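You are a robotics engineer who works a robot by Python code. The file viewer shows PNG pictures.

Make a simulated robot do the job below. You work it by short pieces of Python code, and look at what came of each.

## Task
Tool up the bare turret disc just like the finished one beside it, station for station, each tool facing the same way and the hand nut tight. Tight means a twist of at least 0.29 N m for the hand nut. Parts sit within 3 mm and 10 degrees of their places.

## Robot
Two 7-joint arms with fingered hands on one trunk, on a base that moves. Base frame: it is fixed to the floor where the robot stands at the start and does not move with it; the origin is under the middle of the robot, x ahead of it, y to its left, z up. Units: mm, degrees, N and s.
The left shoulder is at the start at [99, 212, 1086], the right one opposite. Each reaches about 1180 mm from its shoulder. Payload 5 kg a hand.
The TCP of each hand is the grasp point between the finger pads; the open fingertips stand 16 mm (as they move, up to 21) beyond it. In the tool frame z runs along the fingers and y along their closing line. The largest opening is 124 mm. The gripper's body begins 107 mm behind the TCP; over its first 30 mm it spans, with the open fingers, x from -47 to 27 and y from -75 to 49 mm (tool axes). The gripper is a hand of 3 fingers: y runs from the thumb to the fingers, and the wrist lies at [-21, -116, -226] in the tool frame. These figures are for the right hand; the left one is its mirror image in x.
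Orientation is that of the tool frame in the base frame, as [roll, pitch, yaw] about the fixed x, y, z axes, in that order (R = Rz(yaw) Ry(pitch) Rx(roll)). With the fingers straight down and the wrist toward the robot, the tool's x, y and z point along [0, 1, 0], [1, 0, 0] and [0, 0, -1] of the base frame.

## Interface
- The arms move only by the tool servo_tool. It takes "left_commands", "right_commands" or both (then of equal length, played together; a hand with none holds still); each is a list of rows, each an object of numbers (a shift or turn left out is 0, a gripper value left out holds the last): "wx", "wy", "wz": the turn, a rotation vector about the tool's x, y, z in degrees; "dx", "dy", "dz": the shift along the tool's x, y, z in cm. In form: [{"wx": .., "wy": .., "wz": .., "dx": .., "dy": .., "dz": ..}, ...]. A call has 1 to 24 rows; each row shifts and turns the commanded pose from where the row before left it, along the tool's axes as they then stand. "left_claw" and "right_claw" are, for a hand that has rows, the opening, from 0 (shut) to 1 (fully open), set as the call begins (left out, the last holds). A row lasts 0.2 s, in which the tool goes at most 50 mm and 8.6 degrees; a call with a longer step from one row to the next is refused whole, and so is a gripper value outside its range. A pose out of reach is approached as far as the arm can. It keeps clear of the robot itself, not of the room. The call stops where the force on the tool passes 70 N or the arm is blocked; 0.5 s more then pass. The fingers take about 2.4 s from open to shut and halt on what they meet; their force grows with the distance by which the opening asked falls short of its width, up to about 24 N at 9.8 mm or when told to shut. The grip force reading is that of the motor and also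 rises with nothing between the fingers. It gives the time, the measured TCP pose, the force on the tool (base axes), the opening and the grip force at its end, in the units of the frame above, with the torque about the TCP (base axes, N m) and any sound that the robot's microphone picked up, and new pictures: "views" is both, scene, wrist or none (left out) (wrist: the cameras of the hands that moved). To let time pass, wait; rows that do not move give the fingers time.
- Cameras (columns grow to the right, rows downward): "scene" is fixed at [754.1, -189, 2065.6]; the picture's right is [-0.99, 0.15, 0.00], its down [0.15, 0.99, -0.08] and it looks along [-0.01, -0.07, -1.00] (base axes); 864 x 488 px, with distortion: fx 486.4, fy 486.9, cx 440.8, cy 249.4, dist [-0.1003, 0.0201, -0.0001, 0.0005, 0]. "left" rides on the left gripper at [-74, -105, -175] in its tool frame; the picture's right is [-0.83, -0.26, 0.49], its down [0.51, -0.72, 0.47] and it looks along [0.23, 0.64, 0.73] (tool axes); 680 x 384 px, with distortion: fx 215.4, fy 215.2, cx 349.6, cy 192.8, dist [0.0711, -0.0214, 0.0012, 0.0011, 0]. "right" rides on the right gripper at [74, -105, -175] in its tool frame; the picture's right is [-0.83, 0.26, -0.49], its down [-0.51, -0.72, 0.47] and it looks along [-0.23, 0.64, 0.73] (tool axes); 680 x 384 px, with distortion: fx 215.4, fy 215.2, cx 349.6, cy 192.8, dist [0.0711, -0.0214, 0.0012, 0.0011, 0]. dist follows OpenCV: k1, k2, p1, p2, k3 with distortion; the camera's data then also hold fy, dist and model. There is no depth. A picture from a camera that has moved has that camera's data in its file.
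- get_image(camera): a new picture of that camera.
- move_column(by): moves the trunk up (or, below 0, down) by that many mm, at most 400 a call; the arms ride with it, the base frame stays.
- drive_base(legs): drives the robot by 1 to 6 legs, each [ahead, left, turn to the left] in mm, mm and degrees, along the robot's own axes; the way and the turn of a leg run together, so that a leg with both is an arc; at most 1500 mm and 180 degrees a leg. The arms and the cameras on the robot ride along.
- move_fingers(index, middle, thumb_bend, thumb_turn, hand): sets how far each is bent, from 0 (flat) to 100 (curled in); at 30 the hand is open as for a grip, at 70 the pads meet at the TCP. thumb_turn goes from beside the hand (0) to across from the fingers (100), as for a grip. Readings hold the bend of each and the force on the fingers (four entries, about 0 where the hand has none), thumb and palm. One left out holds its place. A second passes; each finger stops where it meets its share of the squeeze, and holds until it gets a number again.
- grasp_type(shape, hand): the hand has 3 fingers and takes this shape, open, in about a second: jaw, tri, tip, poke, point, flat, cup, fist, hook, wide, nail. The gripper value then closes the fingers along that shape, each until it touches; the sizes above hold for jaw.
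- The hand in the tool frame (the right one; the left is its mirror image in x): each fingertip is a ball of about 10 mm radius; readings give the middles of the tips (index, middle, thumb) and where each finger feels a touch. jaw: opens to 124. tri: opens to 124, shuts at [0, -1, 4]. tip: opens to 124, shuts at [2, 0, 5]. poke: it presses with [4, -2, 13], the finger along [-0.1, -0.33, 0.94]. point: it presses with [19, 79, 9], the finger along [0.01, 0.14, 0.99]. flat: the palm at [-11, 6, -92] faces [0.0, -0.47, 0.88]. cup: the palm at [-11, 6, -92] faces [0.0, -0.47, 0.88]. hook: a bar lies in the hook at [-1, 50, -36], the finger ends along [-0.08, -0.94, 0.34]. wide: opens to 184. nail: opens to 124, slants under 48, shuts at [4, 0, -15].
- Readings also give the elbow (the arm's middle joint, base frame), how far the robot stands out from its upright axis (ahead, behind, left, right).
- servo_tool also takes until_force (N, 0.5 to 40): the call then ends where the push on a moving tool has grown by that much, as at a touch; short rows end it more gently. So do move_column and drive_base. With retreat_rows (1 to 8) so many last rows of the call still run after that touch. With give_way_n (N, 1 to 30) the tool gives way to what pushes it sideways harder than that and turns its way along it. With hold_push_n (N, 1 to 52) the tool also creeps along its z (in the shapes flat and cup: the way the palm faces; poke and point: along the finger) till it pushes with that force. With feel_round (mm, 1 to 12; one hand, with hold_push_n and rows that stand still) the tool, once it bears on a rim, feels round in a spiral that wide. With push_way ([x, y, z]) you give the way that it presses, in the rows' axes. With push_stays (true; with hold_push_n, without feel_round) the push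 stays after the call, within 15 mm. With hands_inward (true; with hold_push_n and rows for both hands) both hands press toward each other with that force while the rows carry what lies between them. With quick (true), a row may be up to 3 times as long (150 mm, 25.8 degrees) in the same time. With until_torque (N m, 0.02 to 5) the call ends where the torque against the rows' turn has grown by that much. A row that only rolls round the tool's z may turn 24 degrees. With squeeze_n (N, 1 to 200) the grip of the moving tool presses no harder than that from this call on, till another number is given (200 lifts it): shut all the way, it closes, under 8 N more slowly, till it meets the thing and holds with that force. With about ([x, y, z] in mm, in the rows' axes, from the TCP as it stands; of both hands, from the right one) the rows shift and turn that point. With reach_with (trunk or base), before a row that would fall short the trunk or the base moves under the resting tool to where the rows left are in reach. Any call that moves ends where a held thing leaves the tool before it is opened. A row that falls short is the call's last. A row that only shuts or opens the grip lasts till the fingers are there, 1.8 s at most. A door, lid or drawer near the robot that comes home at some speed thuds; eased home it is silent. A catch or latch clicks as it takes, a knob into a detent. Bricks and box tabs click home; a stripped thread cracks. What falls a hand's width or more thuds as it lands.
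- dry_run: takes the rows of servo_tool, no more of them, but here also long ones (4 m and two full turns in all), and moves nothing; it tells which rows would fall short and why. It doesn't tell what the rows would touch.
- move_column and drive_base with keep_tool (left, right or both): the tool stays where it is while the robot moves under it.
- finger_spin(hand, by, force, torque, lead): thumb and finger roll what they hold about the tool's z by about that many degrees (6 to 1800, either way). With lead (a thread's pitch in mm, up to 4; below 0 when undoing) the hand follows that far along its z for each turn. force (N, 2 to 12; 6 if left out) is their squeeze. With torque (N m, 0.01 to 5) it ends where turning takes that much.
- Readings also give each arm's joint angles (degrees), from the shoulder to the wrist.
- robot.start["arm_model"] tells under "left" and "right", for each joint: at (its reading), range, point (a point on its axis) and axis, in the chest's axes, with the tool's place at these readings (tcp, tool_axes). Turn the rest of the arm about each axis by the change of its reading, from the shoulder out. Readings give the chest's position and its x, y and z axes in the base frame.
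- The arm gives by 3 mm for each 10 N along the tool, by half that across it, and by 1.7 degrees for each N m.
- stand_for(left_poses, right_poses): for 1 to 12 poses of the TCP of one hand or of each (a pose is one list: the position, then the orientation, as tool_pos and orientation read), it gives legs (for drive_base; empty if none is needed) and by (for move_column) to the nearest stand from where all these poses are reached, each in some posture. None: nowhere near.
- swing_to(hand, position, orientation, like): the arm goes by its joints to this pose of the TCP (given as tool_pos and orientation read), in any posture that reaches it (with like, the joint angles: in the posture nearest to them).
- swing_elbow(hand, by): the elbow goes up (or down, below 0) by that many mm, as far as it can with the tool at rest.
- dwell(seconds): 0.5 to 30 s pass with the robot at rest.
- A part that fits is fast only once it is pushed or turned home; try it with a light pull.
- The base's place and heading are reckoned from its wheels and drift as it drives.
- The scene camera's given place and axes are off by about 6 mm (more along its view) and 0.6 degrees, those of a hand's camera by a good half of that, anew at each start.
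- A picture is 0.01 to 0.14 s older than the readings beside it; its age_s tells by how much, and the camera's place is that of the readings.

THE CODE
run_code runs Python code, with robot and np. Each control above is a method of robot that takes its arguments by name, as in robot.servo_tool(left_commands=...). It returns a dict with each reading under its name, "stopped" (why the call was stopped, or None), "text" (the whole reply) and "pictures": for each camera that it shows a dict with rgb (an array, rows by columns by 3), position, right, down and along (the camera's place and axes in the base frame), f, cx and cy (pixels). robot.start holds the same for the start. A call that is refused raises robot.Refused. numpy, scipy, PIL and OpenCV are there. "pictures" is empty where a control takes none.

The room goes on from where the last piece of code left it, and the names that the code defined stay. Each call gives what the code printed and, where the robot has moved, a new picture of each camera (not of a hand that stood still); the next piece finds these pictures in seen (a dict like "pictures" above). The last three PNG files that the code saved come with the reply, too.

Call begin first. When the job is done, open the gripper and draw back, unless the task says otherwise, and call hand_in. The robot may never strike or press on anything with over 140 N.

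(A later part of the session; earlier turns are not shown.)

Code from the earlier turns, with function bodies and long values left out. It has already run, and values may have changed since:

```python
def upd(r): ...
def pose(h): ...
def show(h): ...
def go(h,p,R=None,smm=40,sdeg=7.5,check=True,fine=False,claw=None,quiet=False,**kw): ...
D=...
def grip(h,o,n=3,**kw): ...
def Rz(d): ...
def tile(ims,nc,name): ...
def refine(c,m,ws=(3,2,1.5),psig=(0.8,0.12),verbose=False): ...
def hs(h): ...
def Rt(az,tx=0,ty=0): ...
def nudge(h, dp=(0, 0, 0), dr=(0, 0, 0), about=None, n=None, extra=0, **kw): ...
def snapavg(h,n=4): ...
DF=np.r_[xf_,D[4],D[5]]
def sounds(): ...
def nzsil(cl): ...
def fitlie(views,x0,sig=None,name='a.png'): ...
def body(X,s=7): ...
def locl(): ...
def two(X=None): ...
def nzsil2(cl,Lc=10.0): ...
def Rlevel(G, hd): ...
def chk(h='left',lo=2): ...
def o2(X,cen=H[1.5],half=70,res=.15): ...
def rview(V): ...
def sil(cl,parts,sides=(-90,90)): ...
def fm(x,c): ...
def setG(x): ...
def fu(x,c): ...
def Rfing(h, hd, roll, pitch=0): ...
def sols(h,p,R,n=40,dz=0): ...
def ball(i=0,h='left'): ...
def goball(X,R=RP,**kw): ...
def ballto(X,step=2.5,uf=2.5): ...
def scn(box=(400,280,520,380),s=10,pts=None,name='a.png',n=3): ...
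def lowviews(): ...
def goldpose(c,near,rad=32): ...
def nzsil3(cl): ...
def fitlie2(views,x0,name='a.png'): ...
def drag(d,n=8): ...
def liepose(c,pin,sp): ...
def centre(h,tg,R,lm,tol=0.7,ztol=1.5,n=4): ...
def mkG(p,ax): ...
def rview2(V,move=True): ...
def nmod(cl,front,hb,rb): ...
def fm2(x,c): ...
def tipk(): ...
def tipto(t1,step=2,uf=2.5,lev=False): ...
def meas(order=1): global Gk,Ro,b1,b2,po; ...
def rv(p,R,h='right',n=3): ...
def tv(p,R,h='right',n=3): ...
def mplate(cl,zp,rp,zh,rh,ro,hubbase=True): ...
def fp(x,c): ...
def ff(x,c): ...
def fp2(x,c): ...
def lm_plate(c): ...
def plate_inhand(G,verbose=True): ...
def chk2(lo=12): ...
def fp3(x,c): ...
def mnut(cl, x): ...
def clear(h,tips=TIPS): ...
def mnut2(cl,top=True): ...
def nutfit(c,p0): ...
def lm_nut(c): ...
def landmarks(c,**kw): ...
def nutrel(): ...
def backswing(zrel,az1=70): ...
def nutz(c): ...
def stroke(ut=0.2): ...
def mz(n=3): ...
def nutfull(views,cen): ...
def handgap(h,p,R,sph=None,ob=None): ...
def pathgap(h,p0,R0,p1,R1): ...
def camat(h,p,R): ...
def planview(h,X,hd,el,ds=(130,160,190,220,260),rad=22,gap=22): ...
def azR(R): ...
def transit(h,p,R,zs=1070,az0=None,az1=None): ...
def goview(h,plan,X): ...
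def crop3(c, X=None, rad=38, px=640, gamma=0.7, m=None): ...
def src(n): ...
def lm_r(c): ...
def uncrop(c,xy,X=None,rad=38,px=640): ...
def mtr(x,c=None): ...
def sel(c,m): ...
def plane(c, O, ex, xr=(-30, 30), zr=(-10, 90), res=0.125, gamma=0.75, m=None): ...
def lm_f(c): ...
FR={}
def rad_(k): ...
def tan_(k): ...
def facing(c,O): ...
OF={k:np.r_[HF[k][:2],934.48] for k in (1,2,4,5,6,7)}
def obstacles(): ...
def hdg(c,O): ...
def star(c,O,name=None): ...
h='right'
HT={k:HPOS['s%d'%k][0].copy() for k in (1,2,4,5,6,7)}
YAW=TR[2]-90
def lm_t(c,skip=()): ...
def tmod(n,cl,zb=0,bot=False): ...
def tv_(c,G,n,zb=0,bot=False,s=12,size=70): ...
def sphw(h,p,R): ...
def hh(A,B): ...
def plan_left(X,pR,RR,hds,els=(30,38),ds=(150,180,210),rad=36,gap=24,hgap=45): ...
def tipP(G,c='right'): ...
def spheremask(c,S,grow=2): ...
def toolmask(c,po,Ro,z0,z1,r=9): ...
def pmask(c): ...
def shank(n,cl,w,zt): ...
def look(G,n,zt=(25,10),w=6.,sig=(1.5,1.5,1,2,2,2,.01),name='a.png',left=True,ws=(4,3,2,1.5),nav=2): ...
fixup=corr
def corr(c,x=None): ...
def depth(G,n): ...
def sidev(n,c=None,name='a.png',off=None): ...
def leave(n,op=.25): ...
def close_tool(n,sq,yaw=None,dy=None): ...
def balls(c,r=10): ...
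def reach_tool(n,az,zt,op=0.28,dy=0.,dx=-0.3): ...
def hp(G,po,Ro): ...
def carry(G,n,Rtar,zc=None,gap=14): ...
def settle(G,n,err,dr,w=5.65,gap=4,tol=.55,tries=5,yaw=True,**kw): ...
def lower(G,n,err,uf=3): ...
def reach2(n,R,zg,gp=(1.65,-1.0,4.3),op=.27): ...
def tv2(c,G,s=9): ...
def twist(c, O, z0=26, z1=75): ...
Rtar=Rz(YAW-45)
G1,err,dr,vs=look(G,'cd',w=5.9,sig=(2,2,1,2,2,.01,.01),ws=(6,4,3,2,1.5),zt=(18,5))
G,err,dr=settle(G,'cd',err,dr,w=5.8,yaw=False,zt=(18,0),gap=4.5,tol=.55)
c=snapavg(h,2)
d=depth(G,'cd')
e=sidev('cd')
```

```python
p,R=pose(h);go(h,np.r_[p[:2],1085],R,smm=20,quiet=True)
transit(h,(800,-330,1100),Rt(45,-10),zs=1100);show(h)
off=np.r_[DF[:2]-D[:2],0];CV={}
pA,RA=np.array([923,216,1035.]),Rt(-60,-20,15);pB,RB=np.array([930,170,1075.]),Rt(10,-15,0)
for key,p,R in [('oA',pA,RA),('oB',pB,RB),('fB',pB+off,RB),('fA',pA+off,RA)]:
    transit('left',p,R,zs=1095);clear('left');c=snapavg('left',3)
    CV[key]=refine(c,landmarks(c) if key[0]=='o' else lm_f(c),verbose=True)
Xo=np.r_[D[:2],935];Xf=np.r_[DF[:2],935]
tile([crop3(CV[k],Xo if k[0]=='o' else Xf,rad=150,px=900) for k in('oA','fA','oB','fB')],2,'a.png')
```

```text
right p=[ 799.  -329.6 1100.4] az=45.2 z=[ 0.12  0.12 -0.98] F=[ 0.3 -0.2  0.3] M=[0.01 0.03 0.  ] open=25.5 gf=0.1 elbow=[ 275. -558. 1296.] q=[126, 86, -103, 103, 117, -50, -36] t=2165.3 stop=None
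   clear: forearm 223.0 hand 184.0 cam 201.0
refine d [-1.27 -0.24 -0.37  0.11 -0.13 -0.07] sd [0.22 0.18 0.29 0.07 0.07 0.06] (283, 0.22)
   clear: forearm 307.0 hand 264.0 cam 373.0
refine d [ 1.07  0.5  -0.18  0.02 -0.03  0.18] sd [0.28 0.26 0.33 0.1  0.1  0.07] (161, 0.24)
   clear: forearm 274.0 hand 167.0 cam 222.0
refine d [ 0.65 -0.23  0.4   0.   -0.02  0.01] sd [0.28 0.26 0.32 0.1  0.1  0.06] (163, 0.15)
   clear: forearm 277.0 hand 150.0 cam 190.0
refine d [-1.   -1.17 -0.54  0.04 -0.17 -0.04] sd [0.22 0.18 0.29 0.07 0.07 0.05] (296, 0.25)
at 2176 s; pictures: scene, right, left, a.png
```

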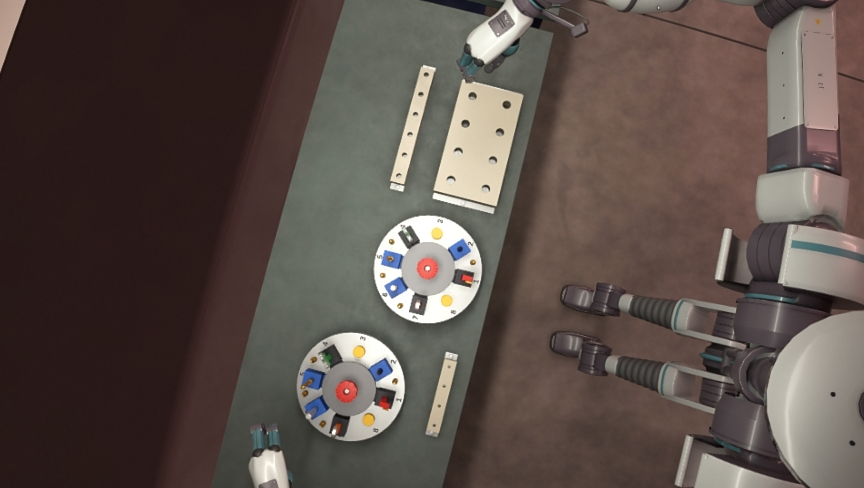

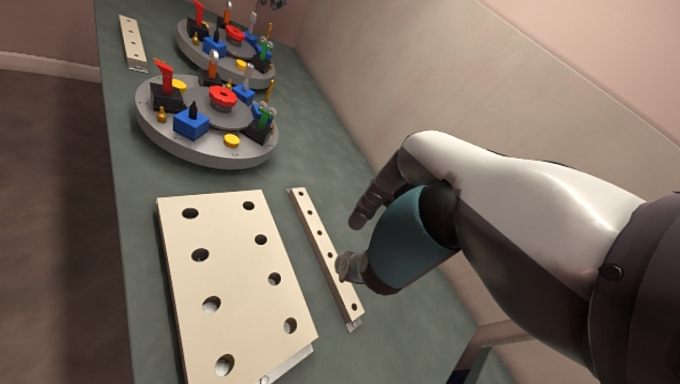

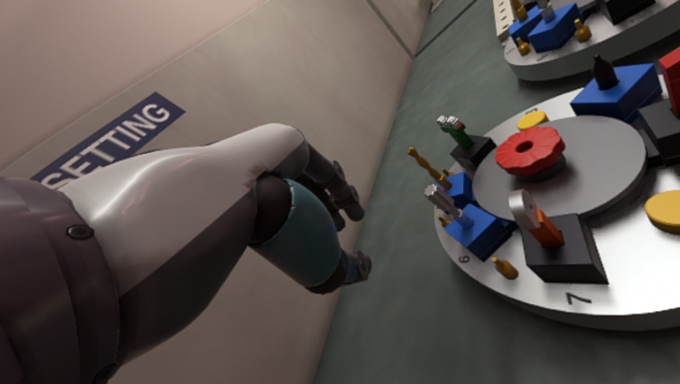

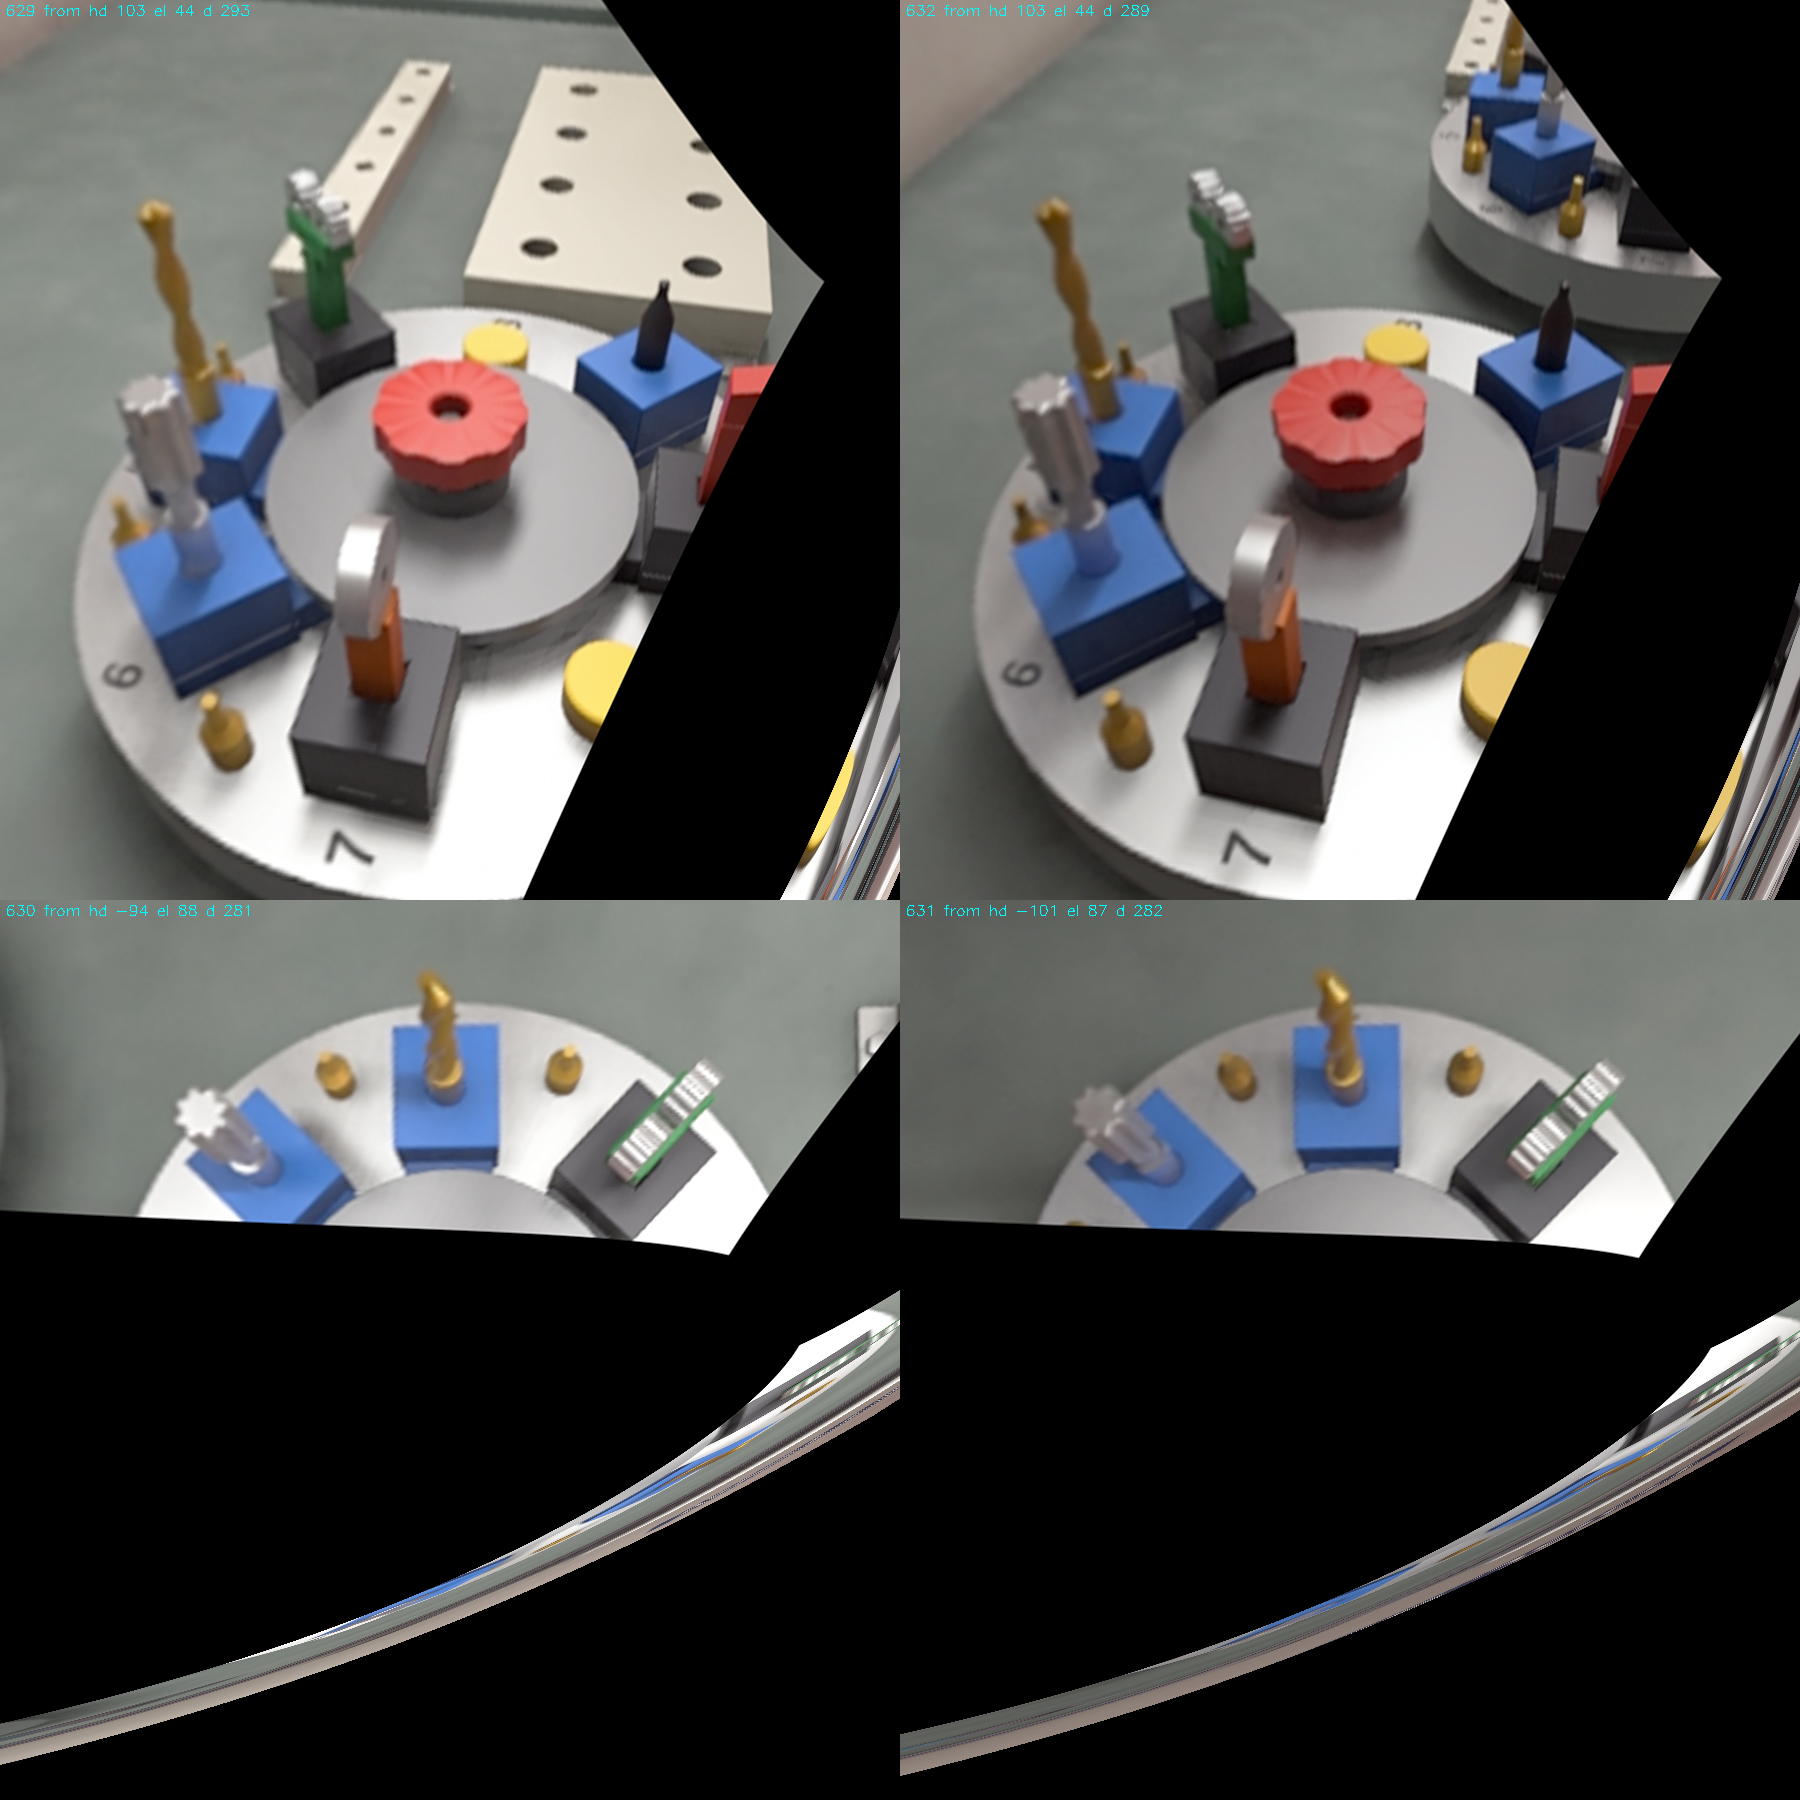

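```python
XF=np.array([770,88.9,945.]);pl=planview('left',XF,150,55,ds=(260,300,340),rad=95,gap=35)
ok=[o for o in pl if handgap('left',o[4]+off,Rt(*o[1:4]))>35 and 450<np.linalg.norm(o[4]+off+Rt(*o[1:4])@[21,-116,-226]-[190,338,1290])<880]
print([(o[1:4],o[4].round(0),o[5:]) for o in ok[:3]])
o=ok[0];R=Rt(*o[1:4])
for key,p in [('fC',o[4]+off),('oC',o[4])]:
    transit('left',p,R,zs=1095);clear('left');c=snapavg('left',3)
    CV[key]=refine(c,landmarks(c) if key[0]=='o' else lm_f(c),verbose=True)
tile([crop3(CV[k],Xo if k[0]=='o' else Xf,rad=150,px=950) for k in('oC','fC')],2,'a.png');show('left')
```

```text
[((10, 10, 0), array([699., 250., 968.]), (48, 260)), ((-10, 0, 15), array([ 764.,  261., 1009.]), (39, 260)), ((-80, 0, 30), array([ 809.,   87., 1044.]), (50, 260))]
   clear: forearm 292.0 hand 149.0 cam 198.0
refine d [ 0.47 -1.17 -0.76  0.08 -0.13 -0.12] sd [0.19 0.15 0.27 0.06 0.07 0.05] (340, 0.22)
   clear: forearm 325.0 hand 216.0 cam 332.0
refine d [-0.48 -0.82 -0.22  0.08 -0.12 -0.16] sd [0.19 0.15 0.28 0.06 0.07 0.05] (339, 0.2)
left p=[699.9 250.  969. ] az=10.1 z=[-0.17 -0.03 -0.98] F=[ 0.2 -0.6 -0.7] M=[-0.01 -0.02 -0.03] open=29.6 gf=0.1 elbow=[ 518.  684. 1273.] q=[110, 49, -99, 131, 55, -84, 94] t=2190.4 stop=None
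at 2190 s; pictures: scene, left, a.png
```

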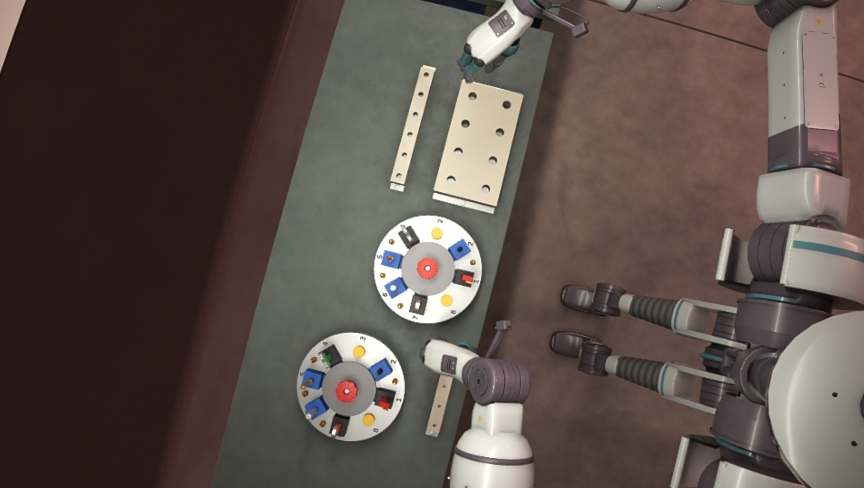

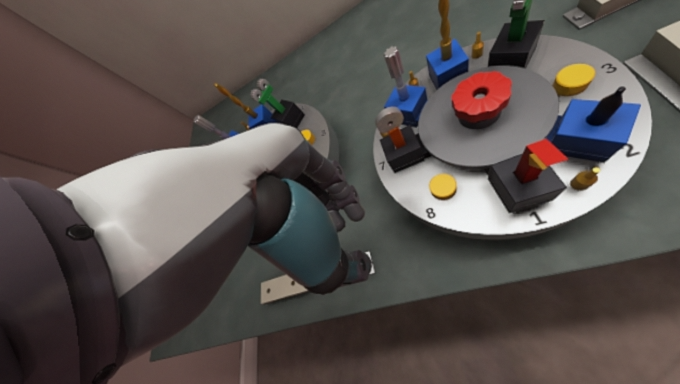

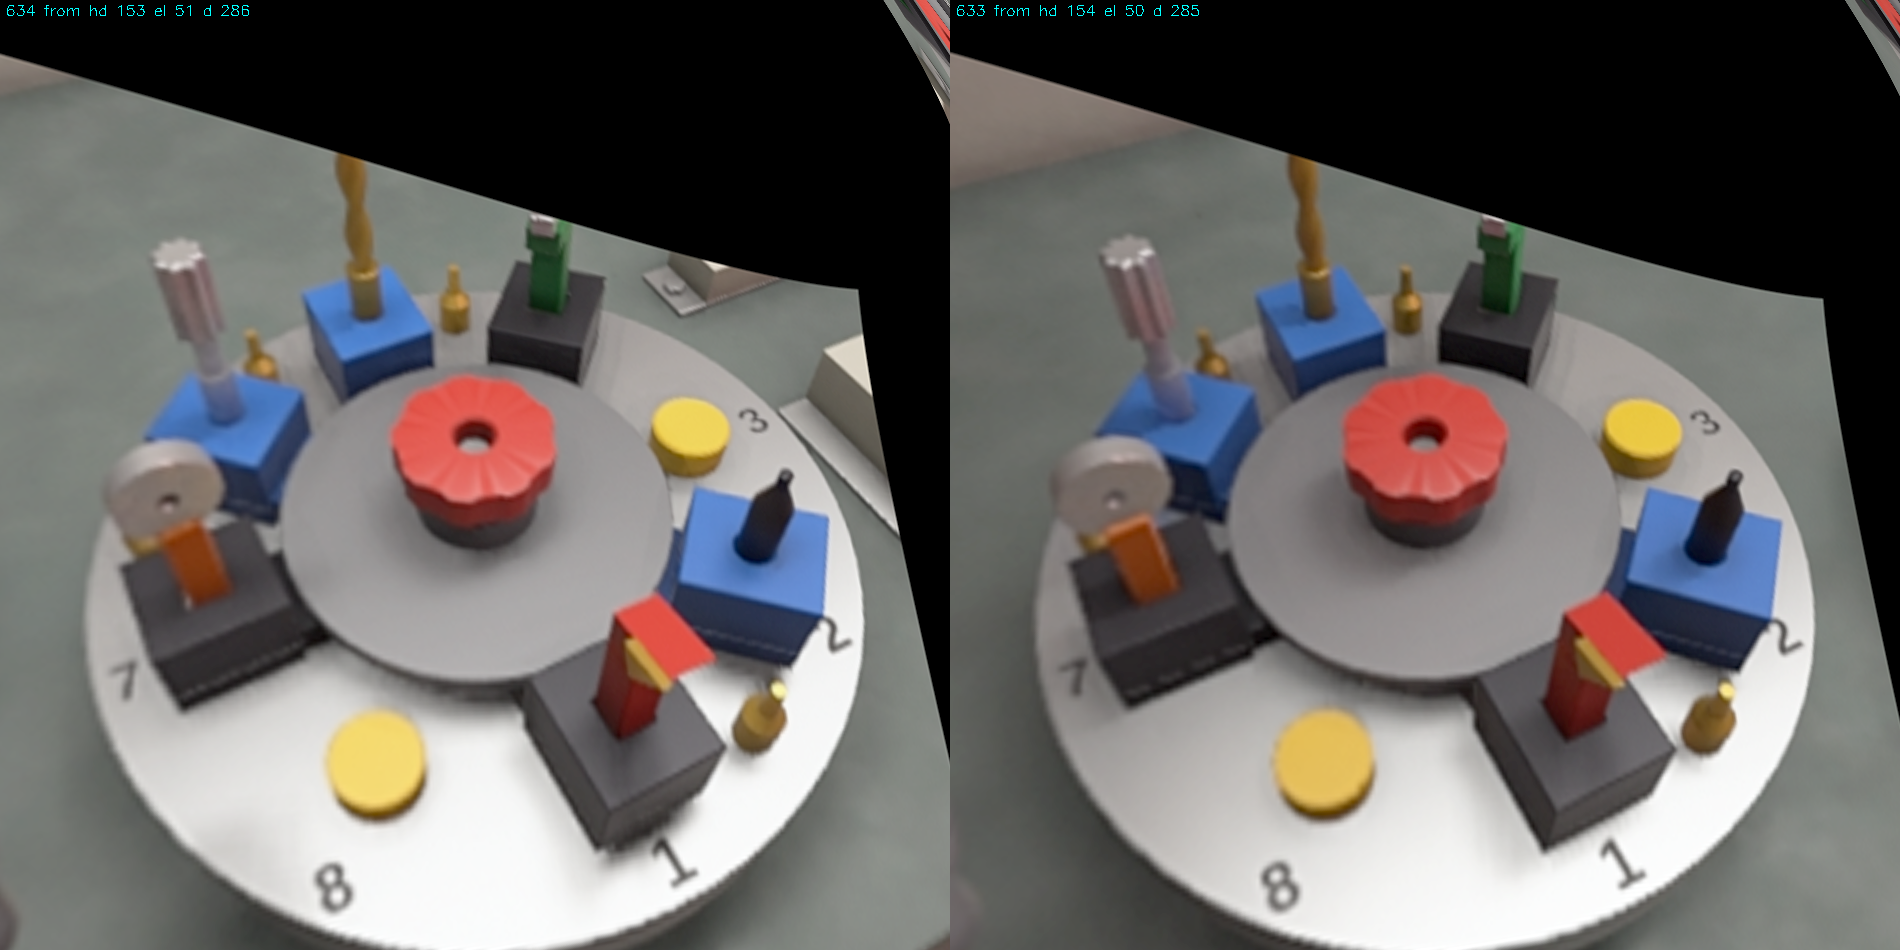

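```python
p,R=pose('left');go('left',np.r_[p[:2],1110],R,smm=20,quiet=True)
transit('left',(720,600,1130),Rt(0,-15),zs=1130)
transit('right',(720,-330,1130),Rt(20,-15),zs=1130)
for s_ in('left','right'):
    upd(robot.grasp_type(shape='jaw',hand=s_));grip(s_,1.0,n=3);show(s_)
upd(robot.dwell(seconds=3));print(sounds())
scn(box=(270,190,520,460),s=4)
```

```text
left p=[ 722.3  600.  1130.8] az=0.2 z=[ 0.26  0.   -0.97] F=[ 0.7  0.4 -0.7] M=[-0.03 -0.   -0.01] open=115.8 gf=0.1 elbow=[ 156.  815. 1281.] q=[115, 97, -86, 129, 62, -52, 41] t=2199.8 stop=None
right p=[ 719.1 -331.  1130. ] az=19.7 z=[ 0.25  0.09 -0.96] F=[ 0.1 -0.8 -0.5] M=[0.01 0.04 0.04] open=121.7 gf=0.0 elbow=[ 156. -563. 1259.] q=[130, 101, -99, 125, 86, -46, 8] t=2201.6 stop=None
[]
at 2205 s; pictures: scene, right, left, a.png
```

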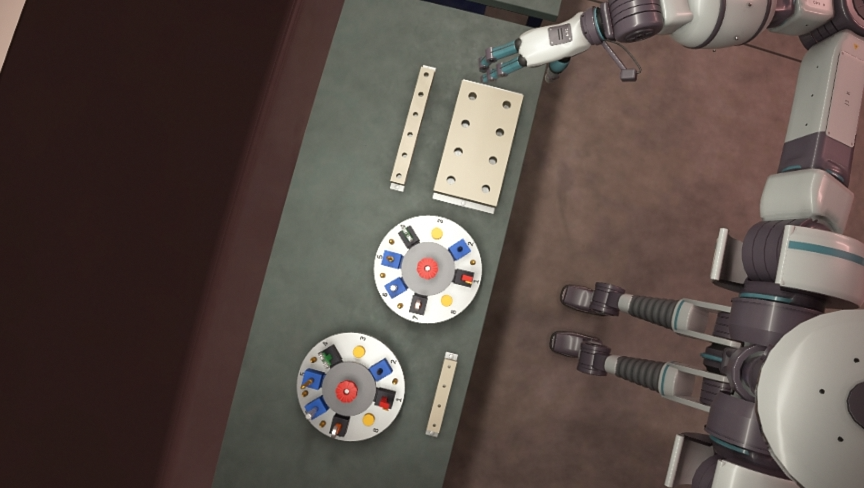

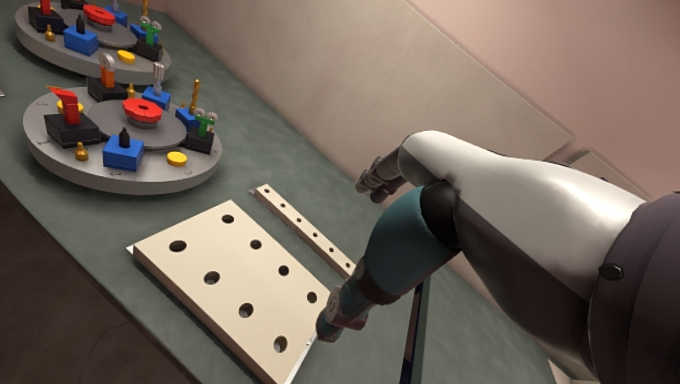

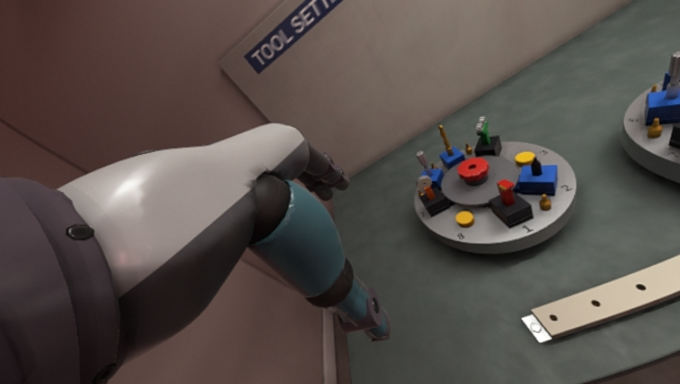

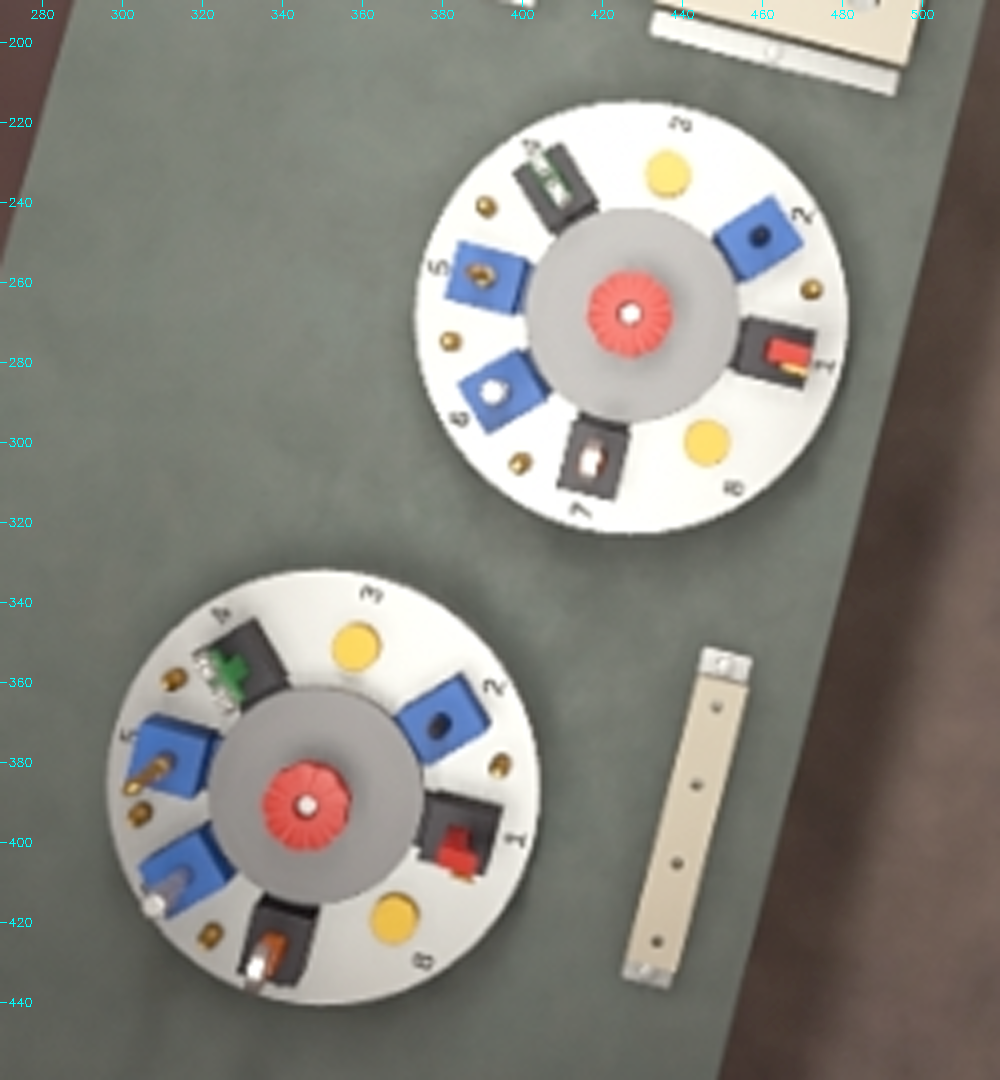

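Request:
hand_in()

```text
Handed in.
```

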